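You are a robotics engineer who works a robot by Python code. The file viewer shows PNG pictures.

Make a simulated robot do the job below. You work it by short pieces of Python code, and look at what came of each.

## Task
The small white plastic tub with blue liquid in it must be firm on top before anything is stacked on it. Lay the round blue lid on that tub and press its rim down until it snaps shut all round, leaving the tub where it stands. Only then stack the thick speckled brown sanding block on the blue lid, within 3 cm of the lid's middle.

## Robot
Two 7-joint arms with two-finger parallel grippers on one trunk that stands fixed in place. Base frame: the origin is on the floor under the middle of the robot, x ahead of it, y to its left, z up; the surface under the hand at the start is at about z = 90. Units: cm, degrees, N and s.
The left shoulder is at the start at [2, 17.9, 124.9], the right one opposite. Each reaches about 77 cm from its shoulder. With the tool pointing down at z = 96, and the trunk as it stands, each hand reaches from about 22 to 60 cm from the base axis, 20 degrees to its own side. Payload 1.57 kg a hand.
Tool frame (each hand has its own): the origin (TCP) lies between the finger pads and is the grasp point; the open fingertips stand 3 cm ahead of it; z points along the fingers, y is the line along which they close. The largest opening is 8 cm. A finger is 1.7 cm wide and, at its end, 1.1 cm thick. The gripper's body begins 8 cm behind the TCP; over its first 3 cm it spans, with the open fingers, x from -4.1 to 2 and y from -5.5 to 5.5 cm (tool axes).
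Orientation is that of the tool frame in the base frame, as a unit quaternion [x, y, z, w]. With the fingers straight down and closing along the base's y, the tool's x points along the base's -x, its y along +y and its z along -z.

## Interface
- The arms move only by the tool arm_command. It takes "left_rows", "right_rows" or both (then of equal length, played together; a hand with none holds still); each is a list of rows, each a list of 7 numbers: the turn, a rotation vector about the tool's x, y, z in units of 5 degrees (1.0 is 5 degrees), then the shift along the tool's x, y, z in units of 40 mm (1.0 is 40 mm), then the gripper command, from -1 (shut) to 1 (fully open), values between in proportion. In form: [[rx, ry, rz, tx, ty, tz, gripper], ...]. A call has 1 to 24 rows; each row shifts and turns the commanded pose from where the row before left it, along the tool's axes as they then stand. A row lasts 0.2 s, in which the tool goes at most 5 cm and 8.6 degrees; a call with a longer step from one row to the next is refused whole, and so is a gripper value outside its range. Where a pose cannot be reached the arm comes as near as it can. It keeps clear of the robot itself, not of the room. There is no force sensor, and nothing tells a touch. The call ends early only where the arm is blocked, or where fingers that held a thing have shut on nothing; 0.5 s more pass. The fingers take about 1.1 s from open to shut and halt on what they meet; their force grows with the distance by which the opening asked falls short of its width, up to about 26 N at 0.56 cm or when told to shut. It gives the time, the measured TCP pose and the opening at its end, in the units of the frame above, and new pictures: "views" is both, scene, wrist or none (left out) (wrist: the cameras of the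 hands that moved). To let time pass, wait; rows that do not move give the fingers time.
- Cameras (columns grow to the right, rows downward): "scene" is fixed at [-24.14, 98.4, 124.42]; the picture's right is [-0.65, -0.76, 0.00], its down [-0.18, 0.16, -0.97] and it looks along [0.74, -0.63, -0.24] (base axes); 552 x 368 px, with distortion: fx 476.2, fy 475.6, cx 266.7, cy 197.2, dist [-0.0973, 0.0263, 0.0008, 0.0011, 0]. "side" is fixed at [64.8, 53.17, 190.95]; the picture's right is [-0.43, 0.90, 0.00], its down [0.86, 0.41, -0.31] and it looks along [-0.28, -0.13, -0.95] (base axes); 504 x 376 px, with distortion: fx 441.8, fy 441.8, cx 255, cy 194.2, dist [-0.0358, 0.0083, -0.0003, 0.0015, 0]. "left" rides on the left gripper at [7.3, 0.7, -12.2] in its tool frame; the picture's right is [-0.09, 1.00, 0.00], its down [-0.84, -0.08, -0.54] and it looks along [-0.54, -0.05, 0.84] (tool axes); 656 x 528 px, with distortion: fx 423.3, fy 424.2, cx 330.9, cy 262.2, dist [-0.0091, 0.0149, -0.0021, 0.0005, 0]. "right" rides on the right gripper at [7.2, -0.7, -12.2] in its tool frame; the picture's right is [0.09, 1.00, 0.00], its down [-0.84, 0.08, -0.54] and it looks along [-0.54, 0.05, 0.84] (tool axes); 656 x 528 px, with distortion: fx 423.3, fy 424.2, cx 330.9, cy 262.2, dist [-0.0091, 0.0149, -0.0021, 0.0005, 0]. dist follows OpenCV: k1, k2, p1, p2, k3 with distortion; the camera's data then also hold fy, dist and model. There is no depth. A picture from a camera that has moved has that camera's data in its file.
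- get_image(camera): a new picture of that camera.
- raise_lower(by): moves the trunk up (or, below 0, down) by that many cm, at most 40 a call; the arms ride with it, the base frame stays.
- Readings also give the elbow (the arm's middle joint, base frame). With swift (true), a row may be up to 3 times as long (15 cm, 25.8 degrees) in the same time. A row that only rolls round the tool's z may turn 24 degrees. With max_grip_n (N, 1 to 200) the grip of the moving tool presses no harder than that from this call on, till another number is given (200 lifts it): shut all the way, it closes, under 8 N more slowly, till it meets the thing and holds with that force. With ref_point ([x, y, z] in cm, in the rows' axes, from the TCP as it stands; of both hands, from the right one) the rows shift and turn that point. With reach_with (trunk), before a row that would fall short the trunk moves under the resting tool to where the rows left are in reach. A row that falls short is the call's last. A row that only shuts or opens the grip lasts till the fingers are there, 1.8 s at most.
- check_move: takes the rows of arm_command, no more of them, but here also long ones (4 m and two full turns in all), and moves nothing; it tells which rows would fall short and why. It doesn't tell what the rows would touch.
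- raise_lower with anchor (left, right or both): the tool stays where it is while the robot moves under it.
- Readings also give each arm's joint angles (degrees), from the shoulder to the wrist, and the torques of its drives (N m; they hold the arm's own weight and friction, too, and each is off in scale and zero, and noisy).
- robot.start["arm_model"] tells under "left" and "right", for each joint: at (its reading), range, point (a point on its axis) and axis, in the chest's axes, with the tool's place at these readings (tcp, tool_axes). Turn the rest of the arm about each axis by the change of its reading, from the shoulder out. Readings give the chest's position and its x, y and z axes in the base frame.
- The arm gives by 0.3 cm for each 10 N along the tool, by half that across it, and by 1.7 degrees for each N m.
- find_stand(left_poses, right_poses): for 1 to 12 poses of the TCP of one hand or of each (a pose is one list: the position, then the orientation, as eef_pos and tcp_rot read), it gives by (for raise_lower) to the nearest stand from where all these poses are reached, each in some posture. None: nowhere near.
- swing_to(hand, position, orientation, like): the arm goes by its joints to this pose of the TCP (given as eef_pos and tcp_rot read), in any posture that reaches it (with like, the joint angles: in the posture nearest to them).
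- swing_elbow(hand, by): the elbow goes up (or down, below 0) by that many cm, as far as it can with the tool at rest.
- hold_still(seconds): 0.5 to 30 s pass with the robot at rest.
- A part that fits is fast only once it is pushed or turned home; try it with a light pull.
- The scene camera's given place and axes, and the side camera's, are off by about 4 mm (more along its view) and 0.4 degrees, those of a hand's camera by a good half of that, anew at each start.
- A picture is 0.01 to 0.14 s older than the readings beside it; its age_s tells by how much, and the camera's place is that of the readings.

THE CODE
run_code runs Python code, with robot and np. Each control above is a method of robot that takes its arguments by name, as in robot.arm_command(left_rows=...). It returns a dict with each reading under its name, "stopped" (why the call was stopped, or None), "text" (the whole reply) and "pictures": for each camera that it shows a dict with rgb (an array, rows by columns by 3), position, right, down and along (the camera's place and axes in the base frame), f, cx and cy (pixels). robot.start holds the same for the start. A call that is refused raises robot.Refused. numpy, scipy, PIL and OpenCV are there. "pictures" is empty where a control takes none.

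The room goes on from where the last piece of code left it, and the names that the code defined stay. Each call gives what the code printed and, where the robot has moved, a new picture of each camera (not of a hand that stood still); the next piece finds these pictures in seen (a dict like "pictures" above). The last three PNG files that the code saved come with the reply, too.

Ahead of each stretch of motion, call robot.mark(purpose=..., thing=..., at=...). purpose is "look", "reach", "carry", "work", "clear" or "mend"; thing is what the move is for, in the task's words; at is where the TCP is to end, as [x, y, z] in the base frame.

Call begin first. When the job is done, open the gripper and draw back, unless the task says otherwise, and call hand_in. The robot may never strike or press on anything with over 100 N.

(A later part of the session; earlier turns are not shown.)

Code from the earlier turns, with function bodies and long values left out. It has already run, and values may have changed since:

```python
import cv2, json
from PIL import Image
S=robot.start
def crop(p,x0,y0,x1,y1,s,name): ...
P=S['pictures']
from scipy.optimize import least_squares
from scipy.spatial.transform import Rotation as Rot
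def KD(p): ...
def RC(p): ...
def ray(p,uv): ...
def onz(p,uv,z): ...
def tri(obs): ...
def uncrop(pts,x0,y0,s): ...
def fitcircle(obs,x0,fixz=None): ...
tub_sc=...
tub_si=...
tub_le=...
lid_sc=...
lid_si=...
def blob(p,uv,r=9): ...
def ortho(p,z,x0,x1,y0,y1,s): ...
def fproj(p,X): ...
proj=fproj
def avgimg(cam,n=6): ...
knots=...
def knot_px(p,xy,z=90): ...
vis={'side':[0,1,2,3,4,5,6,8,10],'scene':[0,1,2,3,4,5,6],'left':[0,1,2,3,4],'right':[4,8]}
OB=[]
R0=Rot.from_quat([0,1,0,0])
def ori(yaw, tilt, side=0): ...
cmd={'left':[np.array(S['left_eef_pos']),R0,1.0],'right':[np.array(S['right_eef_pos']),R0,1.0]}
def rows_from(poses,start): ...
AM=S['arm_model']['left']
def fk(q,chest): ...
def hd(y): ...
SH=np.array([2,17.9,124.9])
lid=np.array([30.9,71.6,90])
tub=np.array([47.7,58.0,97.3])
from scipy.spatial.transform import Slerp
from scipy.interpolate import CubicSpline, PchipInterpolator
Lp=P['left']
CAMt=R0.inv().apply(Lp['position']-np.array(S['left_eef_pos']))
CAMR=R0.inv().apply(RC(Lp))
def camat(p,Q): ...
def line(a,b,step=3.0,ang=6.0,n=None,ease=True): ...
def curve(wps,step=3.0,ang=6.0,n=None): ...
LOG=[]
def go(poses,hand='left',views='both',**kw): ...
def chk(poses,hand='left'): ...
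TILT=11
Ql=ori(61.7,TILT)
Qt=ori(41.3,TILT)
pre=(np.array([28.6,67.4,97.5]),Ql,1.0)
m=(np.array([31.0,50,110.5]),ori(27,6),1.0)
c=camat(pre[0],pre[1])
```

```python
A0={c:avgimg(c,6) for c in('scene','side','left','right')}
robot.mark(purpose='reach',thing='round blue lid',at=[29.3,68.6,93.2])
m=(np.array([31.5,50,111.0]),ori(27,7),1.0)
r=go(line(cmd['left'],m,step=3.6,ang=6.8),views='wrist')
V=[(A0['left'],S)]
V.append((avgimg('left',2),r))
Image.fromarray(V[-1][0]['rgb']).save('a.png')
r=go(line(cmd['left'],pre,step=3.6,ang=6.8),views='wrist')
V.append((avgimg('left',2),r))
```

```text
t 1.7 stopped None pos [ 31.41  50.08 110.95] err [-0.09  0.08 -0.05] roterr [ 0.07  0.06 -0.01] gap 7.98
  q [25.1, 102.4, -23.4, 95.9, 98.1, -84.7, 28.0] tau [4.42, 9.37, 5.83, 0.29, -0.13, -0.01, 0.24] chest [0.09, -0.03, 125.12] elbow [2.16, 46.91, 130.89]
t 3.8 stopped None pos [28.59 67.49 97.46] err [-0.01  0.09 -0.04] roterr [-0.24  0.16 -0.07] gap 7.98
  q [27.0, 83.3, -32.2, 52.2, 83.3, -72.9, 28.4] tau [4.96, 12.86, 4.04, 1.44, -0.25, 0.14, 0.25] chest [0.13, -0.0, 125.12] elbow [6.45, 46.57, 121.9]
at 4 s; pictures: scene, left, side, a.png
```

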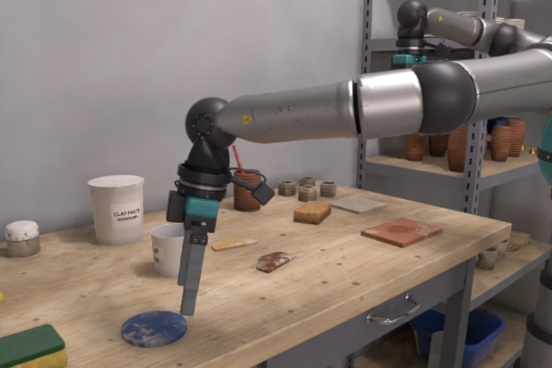

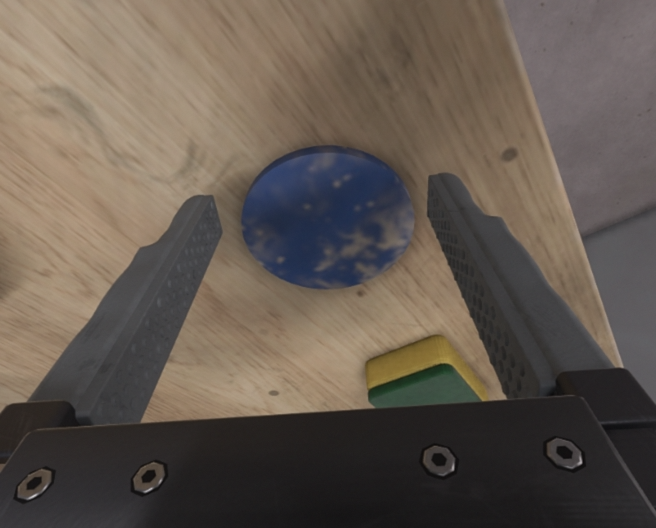

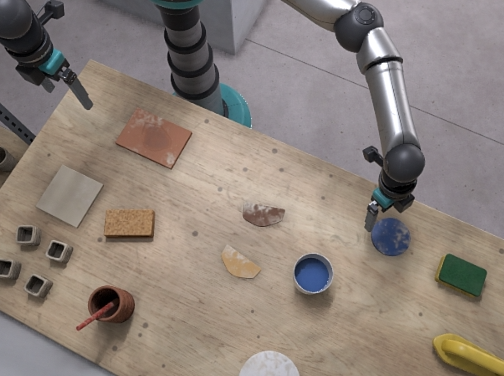

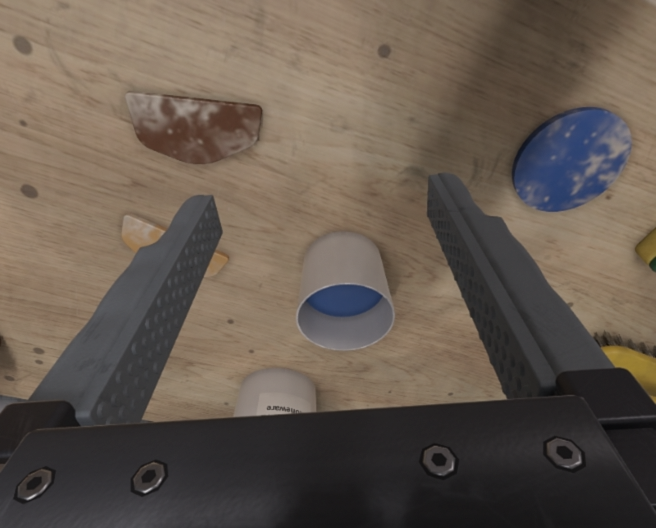

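```python
def gmask():
    m=np.ones((528,656),np.uint8)
    cv2.fillPoly(m,[np.array([(0,395),(25,395),(130,240),(188,188),(220,188),(229,235),(150,415),(495,392),(420,218),(421,168),(460,165),(508,212),(620,360),(656,365),(656,528),(0,528)])],0); return m
GM=gmask()
GMR=np.ones((528,656),np.uint8); cv2.fillPoly(GMR,[np.array([(0,355),(25,355),(140,205),(195,160),(230,160),(232,210),(140,390),(500,410),(428,228),(436,180),(470,182),(525,235),(630,395),(656,400),(656,528),(0,528)])],0)
X0,X1,Y0,Y1,SS=20.8,72,-16,90,10
def prep(p,mask=None,blur=1.0):
    o=ortho(p,90,X0,X1,Y0,Y1,SS)
    q=dict(p); q['rgb']=(np.ones(p['rgb'].shape[:2],np.uint8) if mask is None else mask)*255
    mk=ortho(q,90,X0,X1,Y0,Y1,SS)>250
    xs=np.arange(X0,X1,1/SS); ys=np.arange(Y0,Y1,1/SS);XX,YY=np.meshgrid(xs,ys,indexing='ij')
    mk&=((np.stack([XX,YY,90+0*XX],-1)-p['position'])@p['along'])>5
    g=np.log(o.astype(np.float32).mean(2)+5)
    g=cv2.GaussianBlur(g,(0,0),blur)-cv2.GaussianBlur(g,(0,0),7)
    return g,mk,o
views={'L0':V[0][0],'L1':V[1][0],'L2':V[2][0],'side':A0['side'],'scene':A0['scene'],'R0':A0['right']}
def objmask(p):
    m=np.ones(p['rgb'].shape[:2],np.uint8)
    for (x,y,r,h) in [(31,71.7,5.2,1),(47.7,58,5,8.5),(38.8,42.3,5.6,0.8),(51.5,42.7,5.4,.8),(54.5,15.5,7,3.2),(32.5,5,7.5,1.5),(32.5,14,7.5,1.5),(54.8,-1.3,9,1),(71,58,8,14),(72,23,5,10),(34,90,8,4),(68,-2,8,5)]:
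        th=np.linspace(0,6.28,30); X=np.r_[np.c_[x+r*np.cos(th),y+r*np.sin(th),90+0*th],np.c_[x+r*np.cos(th),y+r*np.sin(th),90+h+0*th]]
        Y=(X-p['position'])@RC(p).T
        if (Y[:,2]>3).all() and (np.abs(Y[:,:2]/Y[:,2:]).max()<2): cv2.fillConvexPoly(m,cv2.convexHull(proj(p,X).astype(np.int32)),0)
    return m
PR={k:prep(p,objmask(p)*(GM if k[0]=='L' else GMR if k[0]=='R' else 1)) for k,p in views.items()}
def match(a,b,h=16,sr=8,th=0.7,off=(0,0)):
    ga,ma,_=PR[a];gb,mb,_=PR[b];out=[]
    for i in range(h+sr,ga.shape[0]-h-sr-abs(off[0]),14):
        for j in range(h+sr+abs(off[1]),ga.shape[1]-h-sr,14):
            I,J=i+off[0],j+off[1]
            if not(ma[i-h:i+h+1,j-h:j+h+1].all() and mb[I-h-3:I+h+4,J-h-3:J+h+4].all()): continue
            c=cv2.matchTemplate(gb[I-h-sr:I+h+sr+1,J-h-sr:J+h+sr+1],ga[i-h:i+h+1,j-h:j+h+1],cv2.TM_CCOEFF_NORMED)
            u,v=np.unravel_index(c.argmax(),c.shape)
            if c.max()<th or min(u,v)==0 or max(u,v)==2*sr: continue
            H=np.array([[c[u+1,v]+c[u-1,v]-2*c[u,v],(c[u+1,v+1]+c[u-1,v-1]-c[u+1,v-1]-c[u-1,v+1])/4],[0,c[u,v+1]+c[u,v-1]-2*c[u,v]]]);H[1,0]=H[0,1]
            if np.linalg.eigvalsh(H).max()>-0.012: continue
            d=-np.linalg.solve(H,[(c[u+1,v]-c[u-1,v])/2,(c[u,v+1]-c[u,v-1])/2])
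            Xa=[X0+i/SS,Y0+j/SS,90];Xb=[X0+(I+u-sr+d[0])/SS,Y0+(J+v-sr+d[1])/SS,90]
            out.append((*proj(views[a],Xa)[0],*proj(views[b],Xb)[0],Xb[0]-Xa[0],Xb[1]-Xa[1]))
    return np.array(out)
M={}
for a,b in[('L0','L1'),('L1','L2'),('L0','L2'),('L0','side'),('L1','side'),('L2','side'),('R0','side'),('R0','L0'),('L0','scene'),('L1','scene'),('L2','scene'),('side','scene')]:
    M[a,b]=match(a,b,off=(13,-5) if b=='scene' else (0,0),sr=10); print(a,b,len(M[a,b]),np.median(M[a,b][:,4:],0) if len(M[a,b]) else '', M[a,b][:,4:].std(0) if len(M[a,b]) else '')
```

```text
L0 L1 136 [ 0.15 -0.13] [0.07 0.07]
L1 L2 5 [0.52 0.38] [0.1  0.07]
L0 L2 13 [0.46 0.03] [0.02 0.05]
L0 side 391 [-0.06  0.45] [0.09 0.06]
L1 side 190 [-0.1   0.56] [0.16 0.06]
L2 side 56 [-0.45  0.24] [0.06 0.08]
R0 side 175 [ 0.46 -0.12] [0.05 0.07]
R0 L0 80 [ 0.6  -0.64] [0.06 0.07]
L0 scene 165 [ 1.46 -0.57] [0.25 0.31]
L1 scene 122 [1.36 0.05] [0.4  0.31]
L2 scene 31 [0.94 0.13] [0.06 0.1 ]
side scene 460 [ 1.42 -0.55] [0.33 0.42]
at 4 s; pictures: none, as the robot has not moved
```

```python
def corr(p,e):
    d=dict(p);R=RC(p); d['position']=p['position']+e[:3]@R
    R2=Rot.from_rotvec(np.radians(e[3:6])).as_matrix().T@R
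    d['right'],d['down'],d['along']=R2; return d
tipsL=np.array([(212.3,194.8),(222.3,231.5),(428.6,175),(426.9,215.6)])
tipsR=uncrop([(213,73),(222,235),(1091,151),(1053,298)],170,150,4)
def unpack(x):
    E={'L':x[0:6],'R':x[6:12],'side':x[12:18],'scene':x[18:24]}
    W={}
    for k,p in views.items():
        q=corr(p,E[k] if k in E else E[k[0]])
        if k[0]=='L': i=int(k[1:]); q=corr(q,x[28+6*i:34+6*i])
        W[k]=q
    return E,W
extra=[]
def res(x):
    E,W=unpack(x);z=x[24];r=[]
    for (a,b),m in M.items():
        if not len(m): continue
        sg=0.12 if b=='scene' else 0.05 if b=='side' else 0.025
        r.append(((onz(W[a],m[:,:2],z)-onz(W[b],m[:,2:4],z))[:,:2]/sg/np.sqrt(max(1,len(m)/40))).ravel())
    g,w,tz=x[25:28]
    T=np.array([[w,-g,tz],[-w,-g,tz],[w,g,tz],[-w,g,tz]])
    r.append((proj(corr(views['L0'],E['L']),np.array(S['left_eef_pos'])+R0.apply(T))-tipsL).ravel()/0.7)
    r.append((proj(W['R0'],np.array(S['right_eef_pos'])+R0.apply(T))-tipsR).ravel()/0.7)
    for f in extra: r.append(f(x,E,W))
    r+= [x[0:12]/np.tile([.15,.15,.2,.2,.2,.2],2),x[12:24]/np.tile([.3,.3,.5,.35,.35,.35],2),[(z-90)/0.5,(g-4.05)/.15,(w-.85)/.05,(tz-3)/.1],x[28:]/np.tile([.04,.04,.04,.08,.08,.08],(len(x)-28)//6)]
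    return np.concatenate(r)
x0=np.zeros(28+18);x0[24:28]=[90,4,.85,3]
sol=least_squares(res,x0,loss='soft_l1',f_scale=2)
xs=sol.x; sd=np.sqrt(np.diag(np.linalg.inv(sol.jac.T@sol.jac)))
print(xs[:24].reshape(4,6),xs[24:28],xs[28:].reshape(-1,6),sd[:28],np.sqrt(np.mean(sol.fun**2)),sep='\n')
E,W=unpack(xs)
crop(views['L2'],230,130,430,300,6,'a.png')
crop(views['L1'],280,220,410,360,7,'b.png')
sc2=avgimg('scene',5)
crop(sc2,110,260,230,360,9,'c.png')
```

```text
[[ 0.3   0.14  0.07  0.09  0.13  0.13]
 [-0.08  0.16  0.36 -0.33  0.08  0.13]
 [-0.03 -0.13  0.14 -0.04 -0.01 -0.06]
 [-0.03  0.11  0.69 -0.28  0.23 -0.08]]
[90.22  4.16  0.82  2.98]
[[-0.02 -0.03  0.09  0.03  0.05 -0.04]
 [ 0.08  0.05 -0.01 -0.07 -0.05  0.25]
 [ 0.01  0.   -0.05  0.04  0.06 -0.04]]
[0.02 0.05 0.1  0.05 0.06 0.06 0.02 0.05 0.1  0.04 0.04 0.04 0.11 0.14 0.1  0.07 0.06 0.04 0.11 0.11 0.1  0.03 0.06 0.02 0.11 0.03 0.01 0.09]
0.2851401429204639
at 4 s; pictures: a.png, b.png, c.png
```

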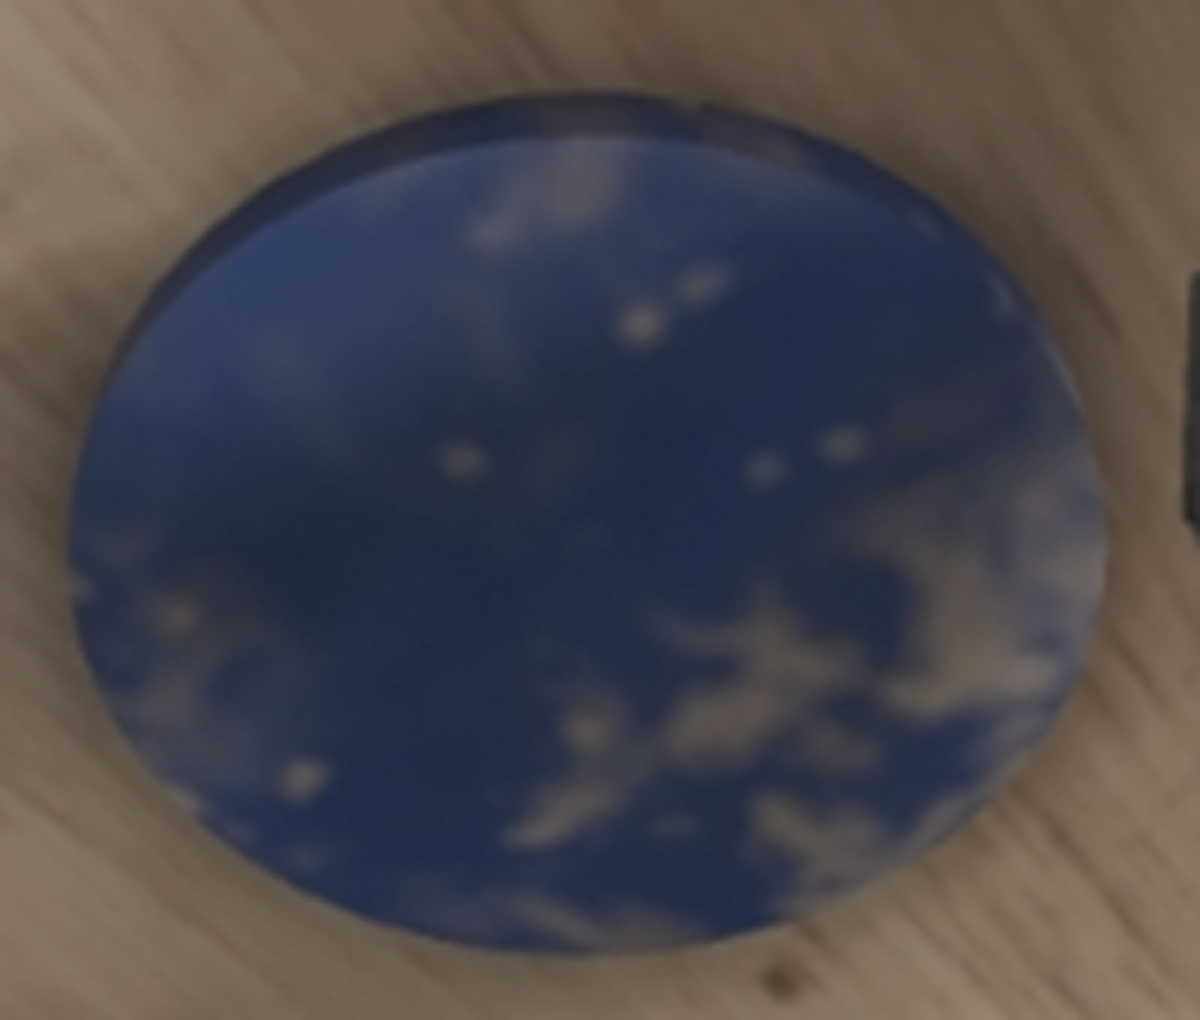

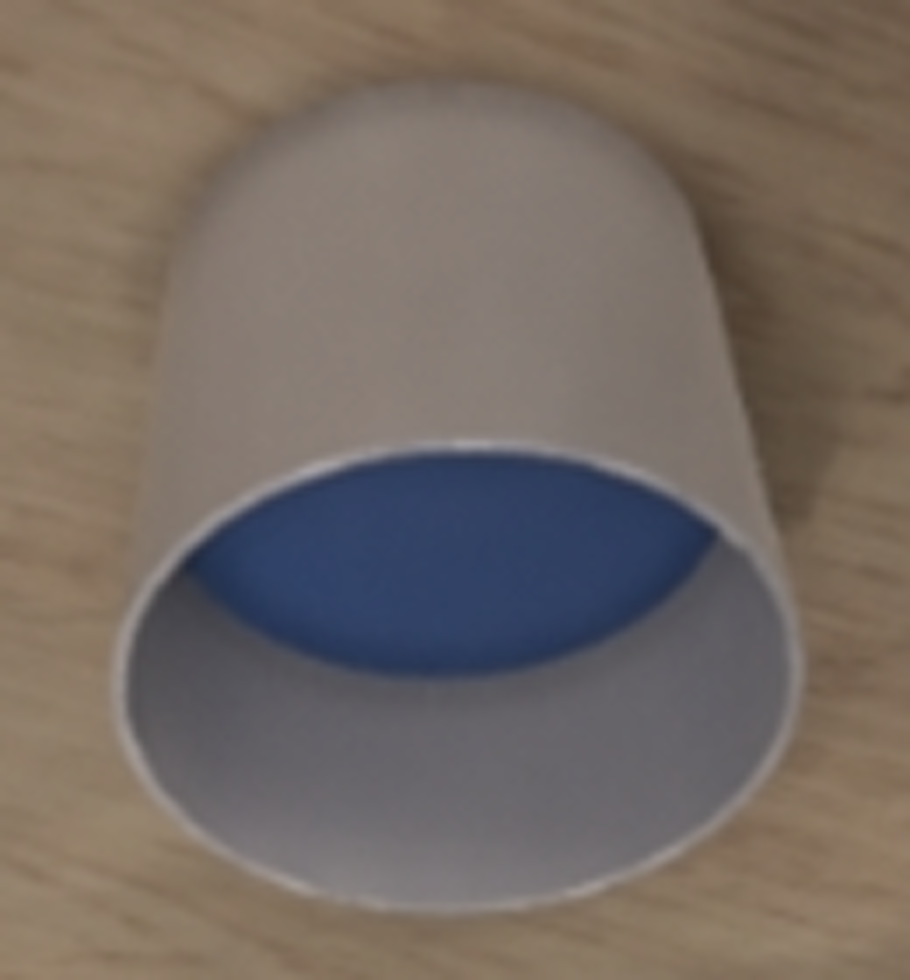

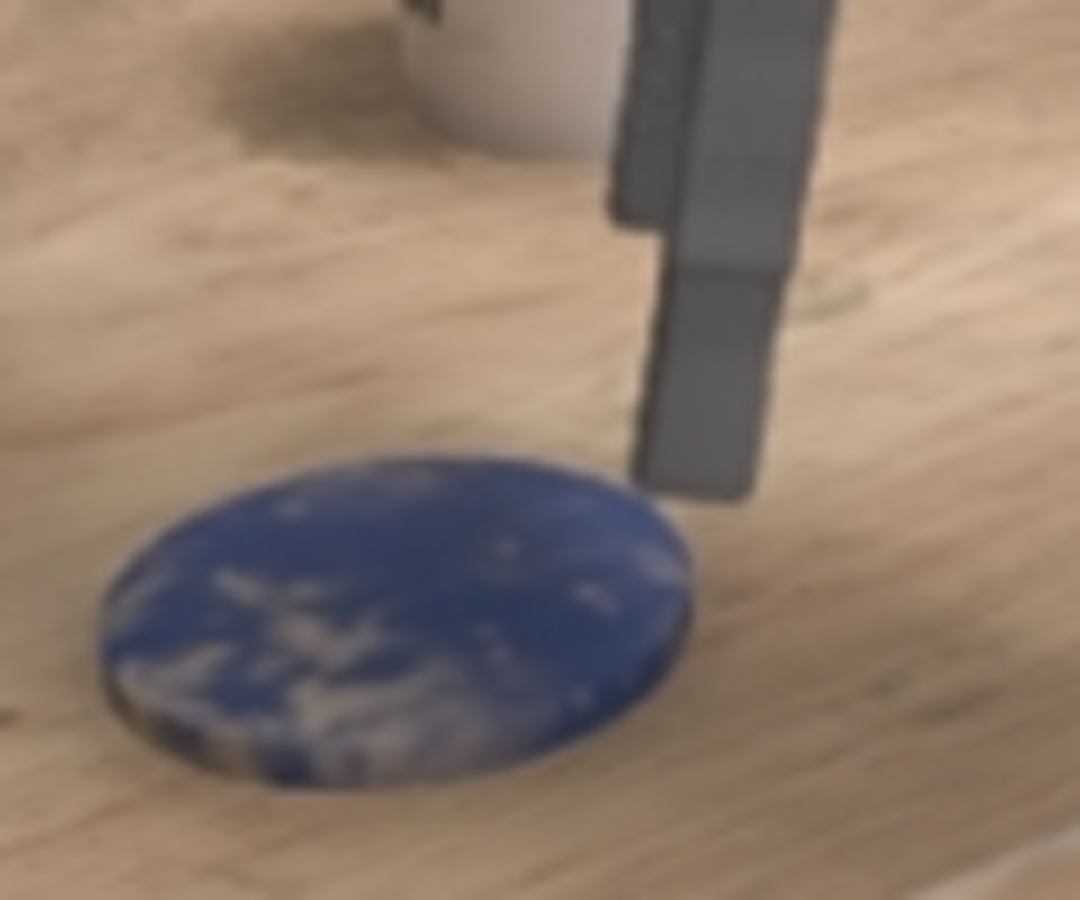

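```python
lid_L2=uncrop([(66,555),(100,400),(200,280),(300,212),(440,152),(580,134),(720,150),(860,198),(1000,283),(1075,400),(1107,540),(1082,670),(1000,790),(880,882),(720,941),(570,955),(430,940),(280,880),(160,780),(90,665)],230,130,6)
lidb_L2=uncrop([(200,242),(300,165),(440,108),(590,89),(740,110),(860,158)],230,130,6)
tub_L1=uncrop([(112,690),(135,600),(200,528),(320,462),(460,438),(600,456),(720,514),(780,585),(805,680),(770,780),(680,858),(560,905),(450,916),(330,900),(210,846),(140,775)],280,220,7)
lf=fitcircle([(W['scene'],lid_sc),(W['side'],lid_si),(W['L2'],lid_L2)],[30,70,91,4.5]);print(lf)
tf=fitcircle([(W['scene'],tub_sc),(W['side'],tub_si),(W['L0'],tub_le),(W['L1'],tub_L1)],[47,58,98,4.2]);print(tf)
print(fitcircle([(W['L0'],tub_le),(W['L1'],tub_L1)],[47,58,98,4.2]))
for z in(90,90.1,90.2,90.3,90.4): print(z,np.linalg.norm(onz(W['L2'],lidb_L2,z)[:,:2]-lf[0][:2],axis=1))
r=LOG[-1];p=np.array(r['left_eef_pos']);Q=Rot.from_quat(r['left_tcp_rot'])
print((proj(W['scene'],p+Q.apply([[.85,5.2,3],[-.85,5.2,3],[-.85,4.16,3],[-.85,-4.16,3],[-.85,-5.2,3]]))-[110,260]+.5)*9-.5)
```

```text
(array([30.92, 71.73, 90.89,  4.51]), np.float64(0.4090246800421151))
(array([47.61, 58.41, 97.77,  4.2 ]), np.float64(0.250209433828582))
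(array([47.62, 58.42, 97.76,  4.2 ]), np.float64(0.25908881669632633))
90 [4.42 4.42 4.42 4.42 4.39 4.38]
90.1 [4.45 4.46 4.47 4.47 4.44 4.42]
90.2 [4.48 4.5  4.52 4.52 4.49 4.46]
90.3 [4.51 4.55 4.57 4.57 4.54 4.51]
90.4 [4.55 4.59 4.62 4.63 4.59 4.55]
[[743.28 524.99]
 [623.19 515.93]
 [620.33 481.27]
 [600.69 238.92]
 [598.57 212.4 ]]
at 4 s; pictures: none, as the robot has not moved
```

```python
def pose(r,h='left'): return np.array(r[h+'_eef_pos']),Rot.from_quat(r[h+'_tcp_rot'])
p2,Q2=pose(LOG[-1]);p0,Q0=pose(S)
o_a=uncrop([(370,719),(420,724),(192,746)],290,20,7)
o_b=uncrop([(609,223)],110,260,9)
def ex1(x,E,W):
    g,w,tz=x[25:28]
    a=proj(W['scene'],p0+Q0.apply([[-w,-g,tz],[w,-g,tz],[w,g,tz]]))-o_a
    b=proj(W['scene'],p2+Q2.apply([[-w,-g,tz]]))-o_b
    return np.r_[a.ravel(),b.ravel()]/0.7
extra[:]=[ex1]
print(ex1(xs,E,W)*.7)
sol=least_squares(res,xs,loss='soft_l1',f_scale=2)
xs=sol.x; sd=np.sqrt(np.diag(np.linalg.inv(sol.jac.T@sol.jac)))
print(xs[:24].reshape(4,6),xs[24:28],xs[28:].reshape(-1,6),sd[:28],np.sqrt(np.mean(sol.fun**2)),sep='\n')
E,W=unpack(xs);print(ex1(xs,E,W)*.7)
lf=fitcircle([(W['scene'],lid_sc),(W['side'],lid_si),(W['L2'],lid_L2)],[30,70,91,4.5]);print(lf)
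tf=fitcircle([(W['scene'],tub_sc),(W['side'],tub_si),(W['L0'],tub_le),(W['L1'],tub_L1)],[47,58,98,4.2]);print(tf)
for v,r in V:
    p,Q=pose(r); print(Q.inv().apply(v['position']-p), (Rot.from_matrix(Q.inv().apply(RC(v)).T)*Rot.from_matrix(CAMR.T).inv()).as_rotvec(degrees=True), fk(r['left_joint angles'],np.array(r['chest position']))[0]-p)
```

```text
[-0.7   1.2  -0.65  1.22 -0.92  1.06 -0.73  1.69]
[[ 0.3   0.15  0.2   0.09  0.13  0.13]
 [-0.08  0.17  0.49 -0.35  0.08  0.12]
 [-0.05 -0.03  0.13 -0.05  0.   -0.07]
 [-0.1   0.22  0.67 -0.28  0.22 -0.09]]
[90.08  4.11  0.82  2.92]
[[ 0.01 -0.03  0.08  0.03  0.08 -0.04]
 [ 0.09  0.04 -0.01 -0.07 -0.04  0.25]
 [-0.   -0.01 -0.04  0.06  0.06 -0.03]]
[0.02 0.05 0.08 0.05 0.06 0.06 0.02 0.05 0.09 0.04 0.04 0.04 0.11 0.13 0.1  0.07 0.06 0.04 0.1  0.1  0.09 0.03 0.06 0.02 0.1  0.02 0.01 0.09]
0.2872168601827426
[-0.33  0.26 -0.35  0.26 -0.23 -0.01  0.02  0.61]
(array([30.99, 71.81, 90.76,  4.51]), np.float64(0.41024151546014287))
(array([47.7 , 58.47, 97.64,  4.21]), np.float64(0.25066173751989845))
[  7.25   0.73 -12.21] [0. 0. 0.] [ 0.04 -0.04 -0.16]
[  7.31   0.66 -12.19] [ 0.12 -0.   -0.19] [0.09 0.02 0.14]
[  7.18   0.71 -12.2 ] [-0.03  0.02 -0.13] [ 0.15 -0.03  0.1 ]
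at 4 s; pictures: none, as the robot has not moved
```

```python
TILT=10
Ql=ori(61.7,TILT);Qt=ori(41.5,TILT)
lidc=np.array([30.99,71.81,0]); TZ=90.06
def lidpose(d,clear):
    corner=lidc-hd(61.7)*d+[0,0,TZ+clear+1.7*np.sin(np.radians(TILT))]
    return (corner-Ql.apply([-0.85,0,3]),Ql,1.0)
path=[lidpose(2.9,3.0),lidpose(2.75,1.6),lidpose(2.65,0.7),lidpose(2.55,0.25),lidpose(2.3,0.12),lidpose(2.0,0.1),lidpose(1.8,0.1),lidpose(1.7,0.1)]
print(chk(path),path[-1][0])
robot.mark(purpose='reach',thing='round blue lid',at=[float(a) for a in path[-1][0]])
r=go(path,views='none')
sc=avgimg('scene',4);le=avgimg('left',3)
crop(sc,110,270,230,368,9,'a.png');crop(le,180,130,470,370,4,'b.png')
```

```text
every row is in reach [29.54 69.12 93.26]
t 5.9 stopped None pos [29.52 69.11 93.15] err [-0.02 -0.01 -0.11] roterr [-0.02  0.1   0.04] gap 7.98
  q [43.1, 69.6, -33.6, 29.0, 70.3, -72.9, 15.2] tau [6.71, 9.83, 2.51, 2.61, -0.18, 0.05, 0.2] chest [0.14, -0.01, 125.12] elbow [11.74, 44.94, 118.08]
at 6 s; pictures: scene, left, side, a.png, b.png
```

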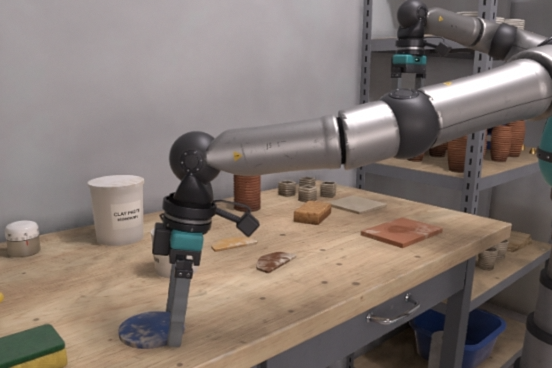

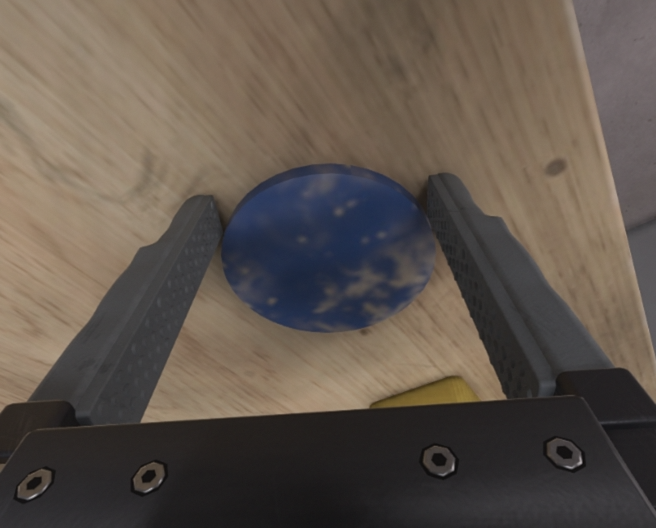

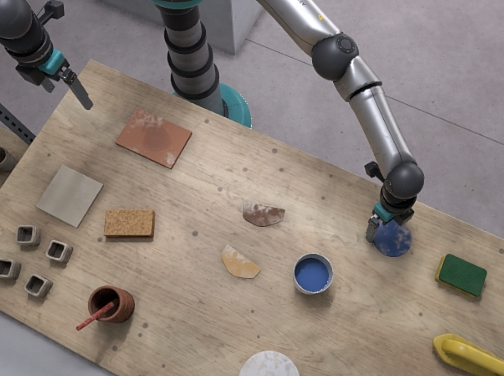

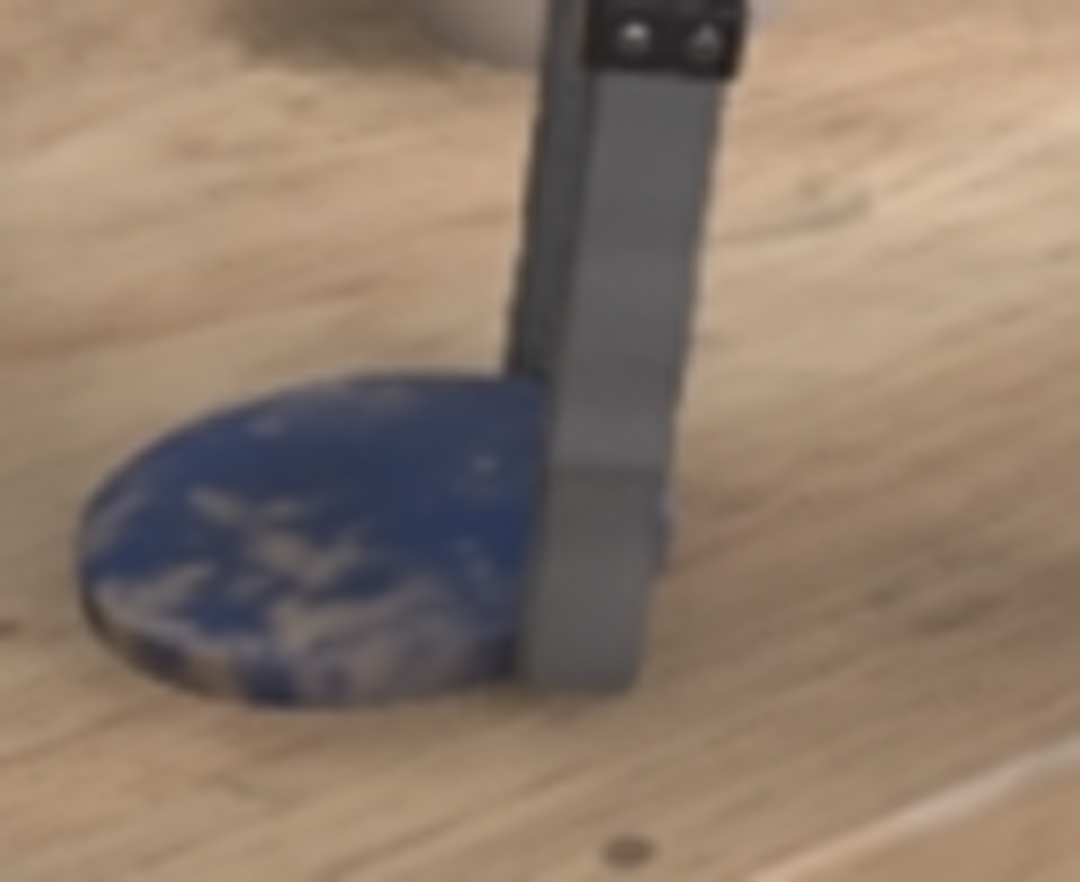

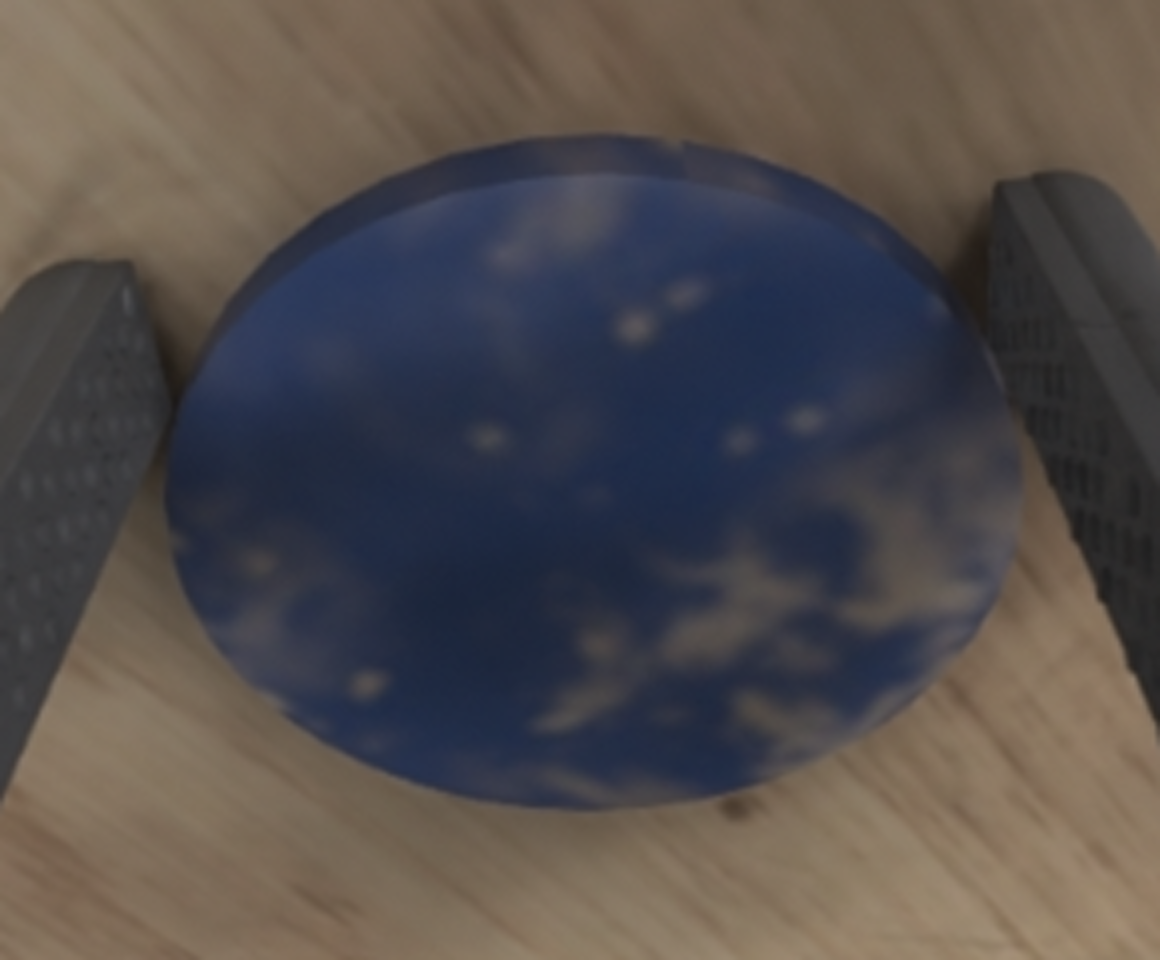

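```python
V.append((le,LOG[-1]))
robot.mark(purpose='reach',thing='round blue lid',at=[float(a) for a in cmd['left'][0]])
r=go([(cmd['left'][0],Ql,-1.0)],views='none',max_grip_n=8)
sc=avgimg('scene',2);le=avgimg('left',2)
crop(sc,110,270,230,368,9,'a.png');crop(le,180,130,470,370,4,'b.png')
```

```text
t 6.4 stopped None pos [29.51 69.1  93.16] err [-0.03 -0.02 -0.1 ] roterr [-0.02  0.1   0.04] gap 7.89
  q [43.1, 69.6, -33.6, 29.0, 70.3, -72.9, 15.2] tau [6.48, 10.03, 2.79, 2.51, -0.11, 0.08, 0.26] chest [0.12, -0.01, 125.12] elbow [11.74, 44.94, 118.08]
at 6 s; pictures: scene, side, a.png, b.png
```

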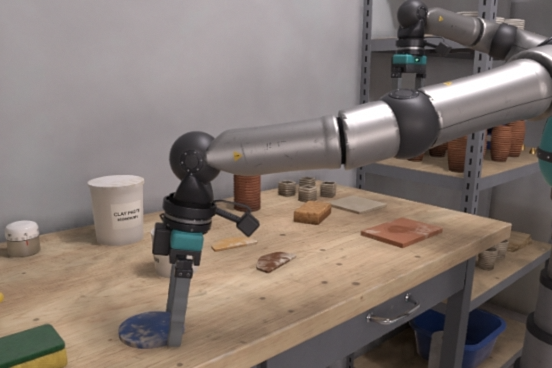

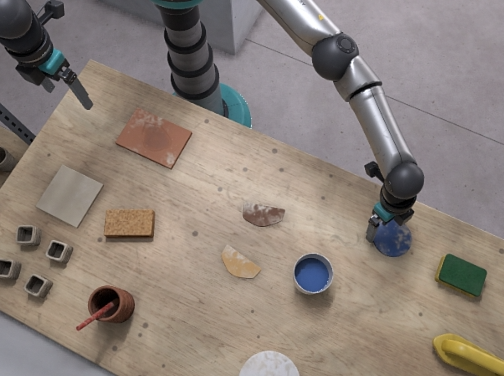

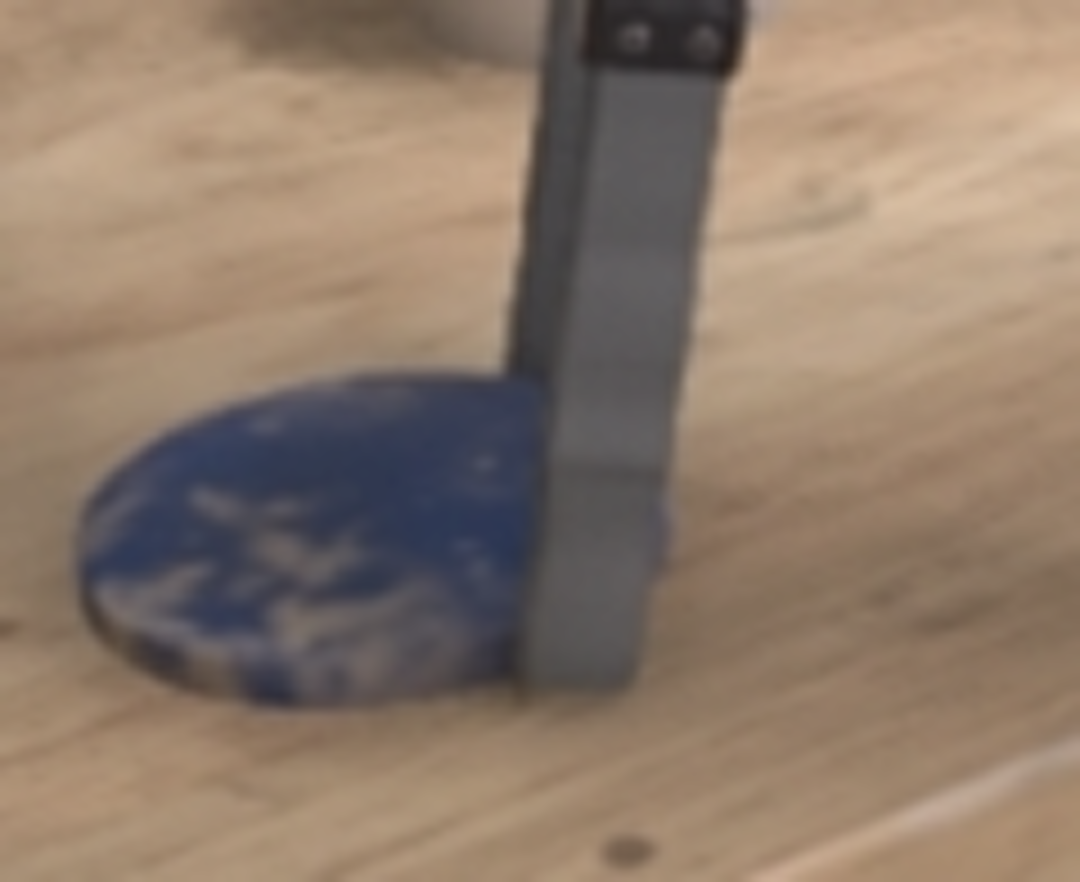

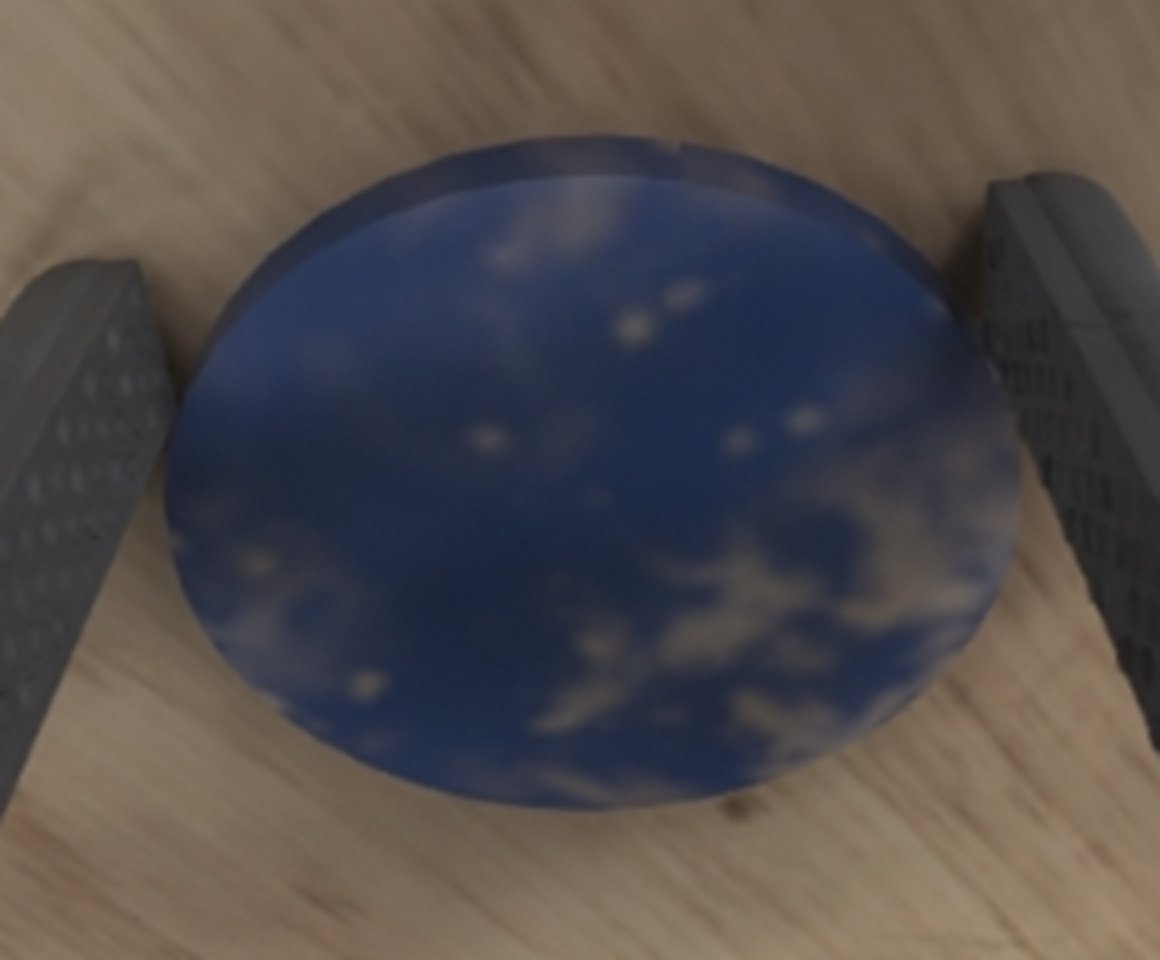

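```python
G=(le,LOG[-1]); scG=sc
lid_G=uncrop([(165,500),(185,395),(280,280),(420,203),(580,174),(720,186),(860,238),(975,340),(1021,470),(995,590),(920,697),(800,767),(690,799),(570,810),(430,792),(300,730),(205,630)],180,130,4)
gf=fitcircle([(corr(G[0],E['L']),lid_G)],[31,72,90.76,4.5],fixz=90.76);print(gf)
robot.mark(purpose='carry',thing='round blue lid',at=[45.2,56.3,100.5])
pg=cmd['left'][0].copy()
r=go([(pg+[0,0,h],Ql,-1.0) for h in(0.4,1.2,2.2,3.0)],views='none')
sc=avgimg('scene',1);le=avgimg('left',1)
crop(sc,110,260,230,358,9,'a.png');crop(le,180,130,470,370,4,'b.png')
```

```text
(array([31.02, 72.  , 90.76,  4.49]), np.float64(0.43397228555159645))
t 7.7 stopped None pos [29.49 69.16 96.09] err [-0.05  0.04 -0.17] roterr [-0.02  0.1   0.04] gap 7.89
  q [42.5, 73.3, -32.7, 35.3, 70.8, -76.7, 18.3] tau [7.05, 9.3, 3.1, 2.17, -0.25, 0.01, 0.17] chest [0.12, -0.01, 125.12] elbow [10.55, 45.4, 119.52]
at 8 s; pictures: scene, left, side, a.png, b.png
```

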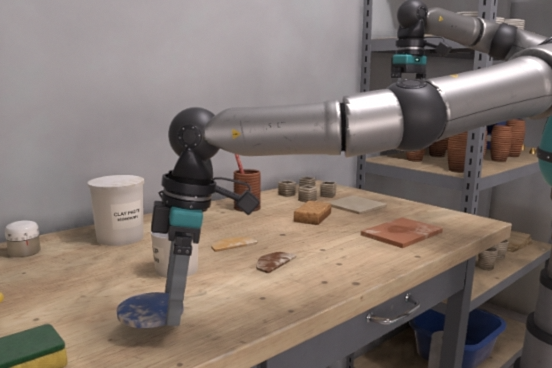

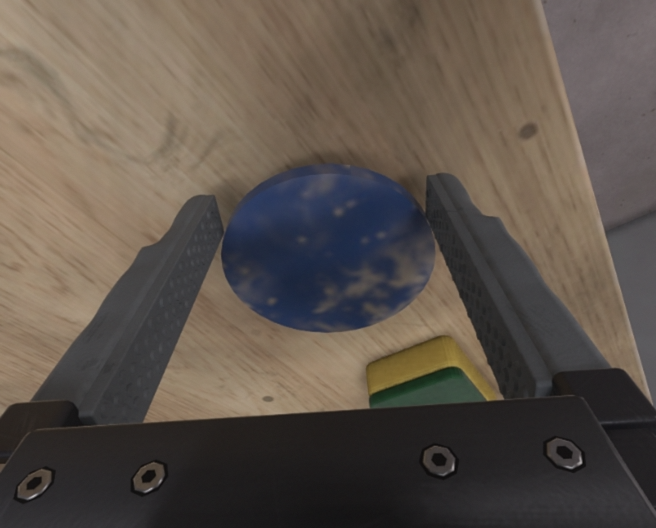

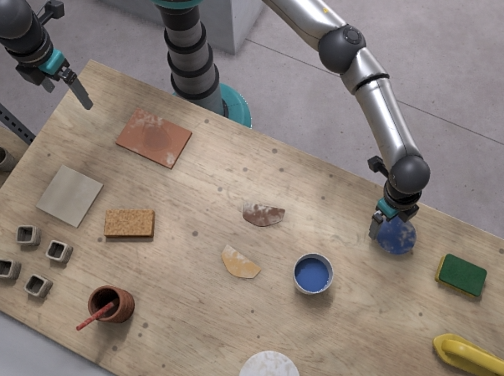

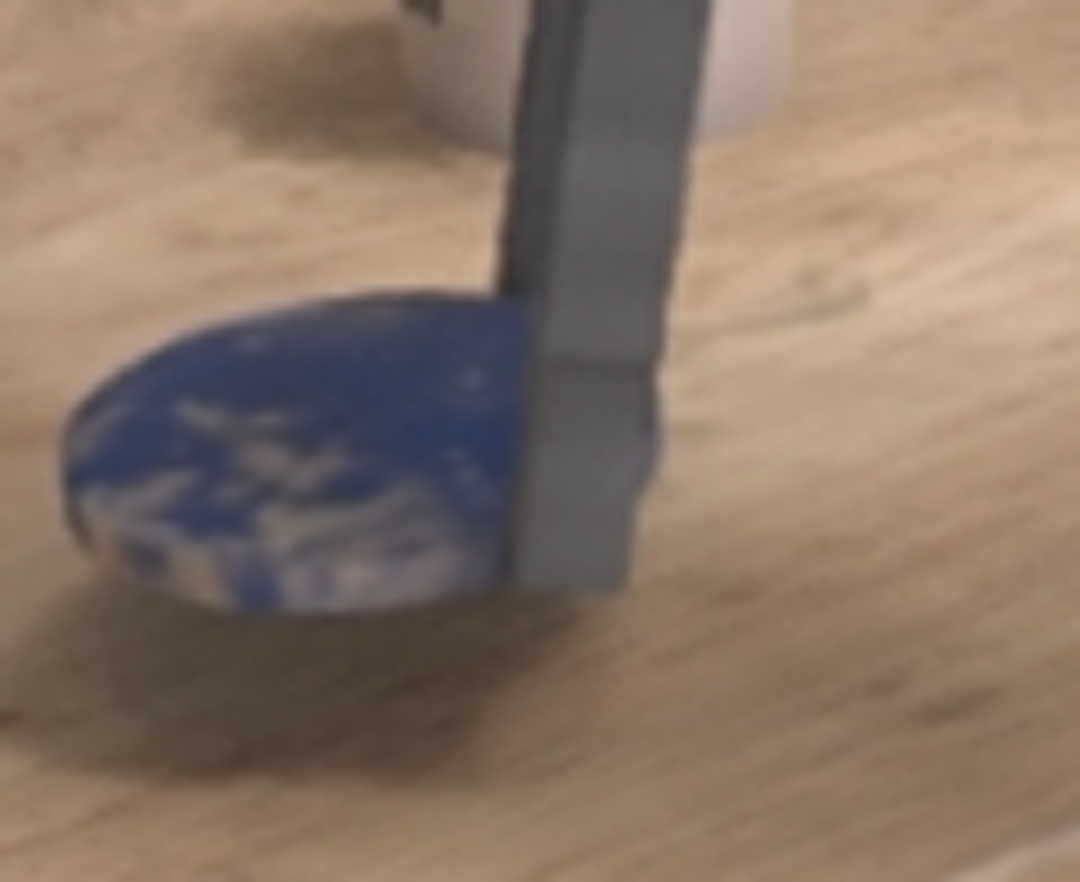

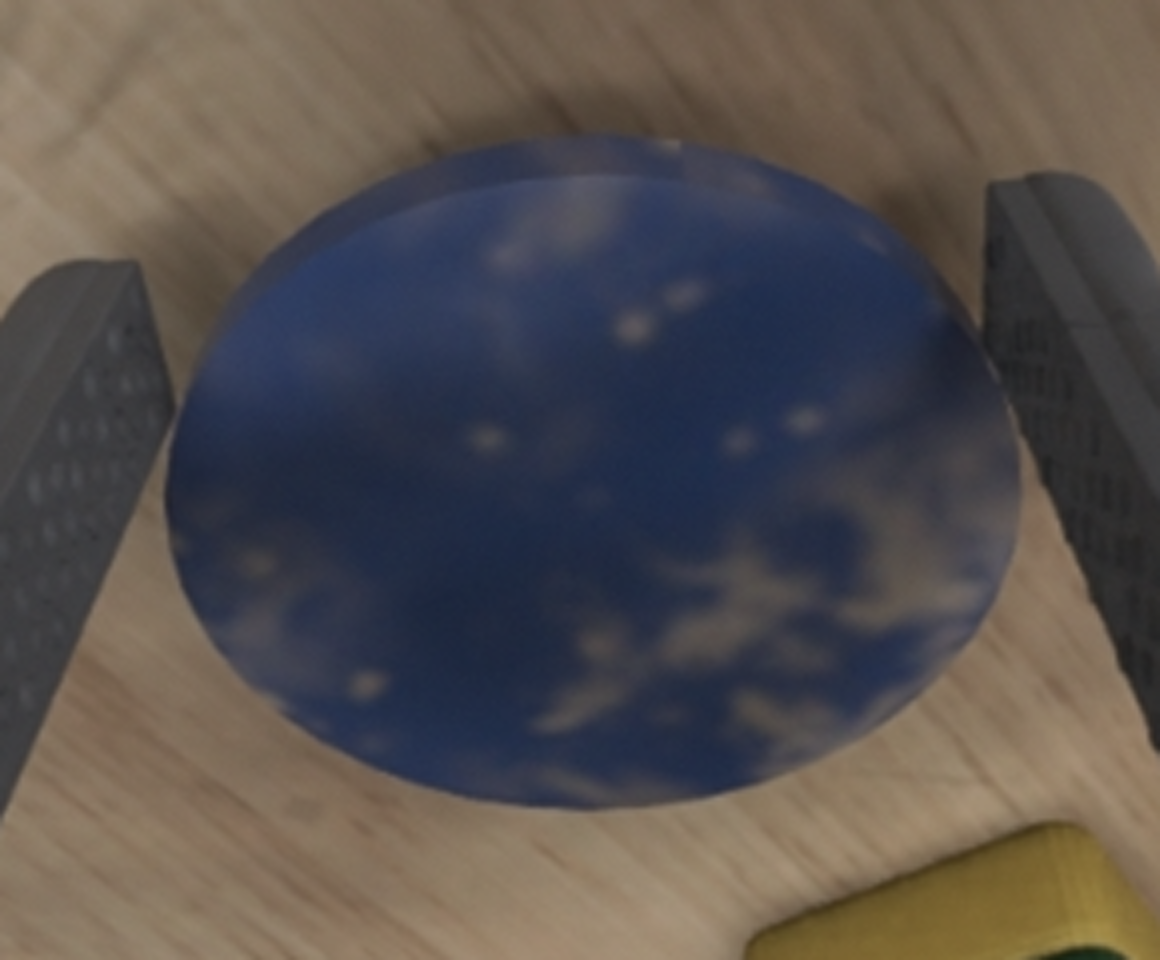

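```python
pG,QG=pose(G[1]); off=QG.inv().apply(np.r_[gf[0][:2],90.76]-pG); print(off)
tubc=np.array([47.70,58.47,97.64])
def over(h,dx=(0,0)): return (tubc+[dx[0],dx[1],h+0.7]-Qt.apply(off),Qt,-1.0)
wps=[cmd['left'],(np.array([31.5,67.6,101.0]),ori(59.3,TILT),-1.0),(np.array([38,63,103.6]),ori(51.3,TILT),-1.0),(over(2.6)[0]+[-1.2,1.2,0],ori(43,TILT),-1.0),over(1.1)]
path=curve(wps,step=2.6)
print(len(path),chk(path+[over(-0.6)]))
robot.mark(purpose='carry',thing='round blue lid',at=[float(a) for a in over(-0.3)[0]])
r=go(path,views='none')
sc=avgimg('scene',3);le=avgimg('left',1);si=avgimg('side',3)
crop(sc,130,190,230,290,10,'a.png');crop(le,180,70,470,370,4,'b.png');crop(si,275,235,355,315,10,'c.png')
```

```text
[-2.81  0.05  2.93]
12 every row is in reach
t 10.6 stopped None pos [ 45.21  56.25 101.7 ] err [-0.07 -0.02 -0.14] roterr [ 0.03 -0.06  0.14] gap 7.89
  q [64.4, 56.4, -37.0, 42.8, 54.2, -90.1, 18.4] tau [11.24, 3.63, 3.3, 3.46, -0.25, 0.15, 0.17] chest [0.11, -0.01, 125.12] elbow [18.84, 41.31, 119.52]
at 11 s; pictures: scene, left, side, a.png, b.png, c.png
```

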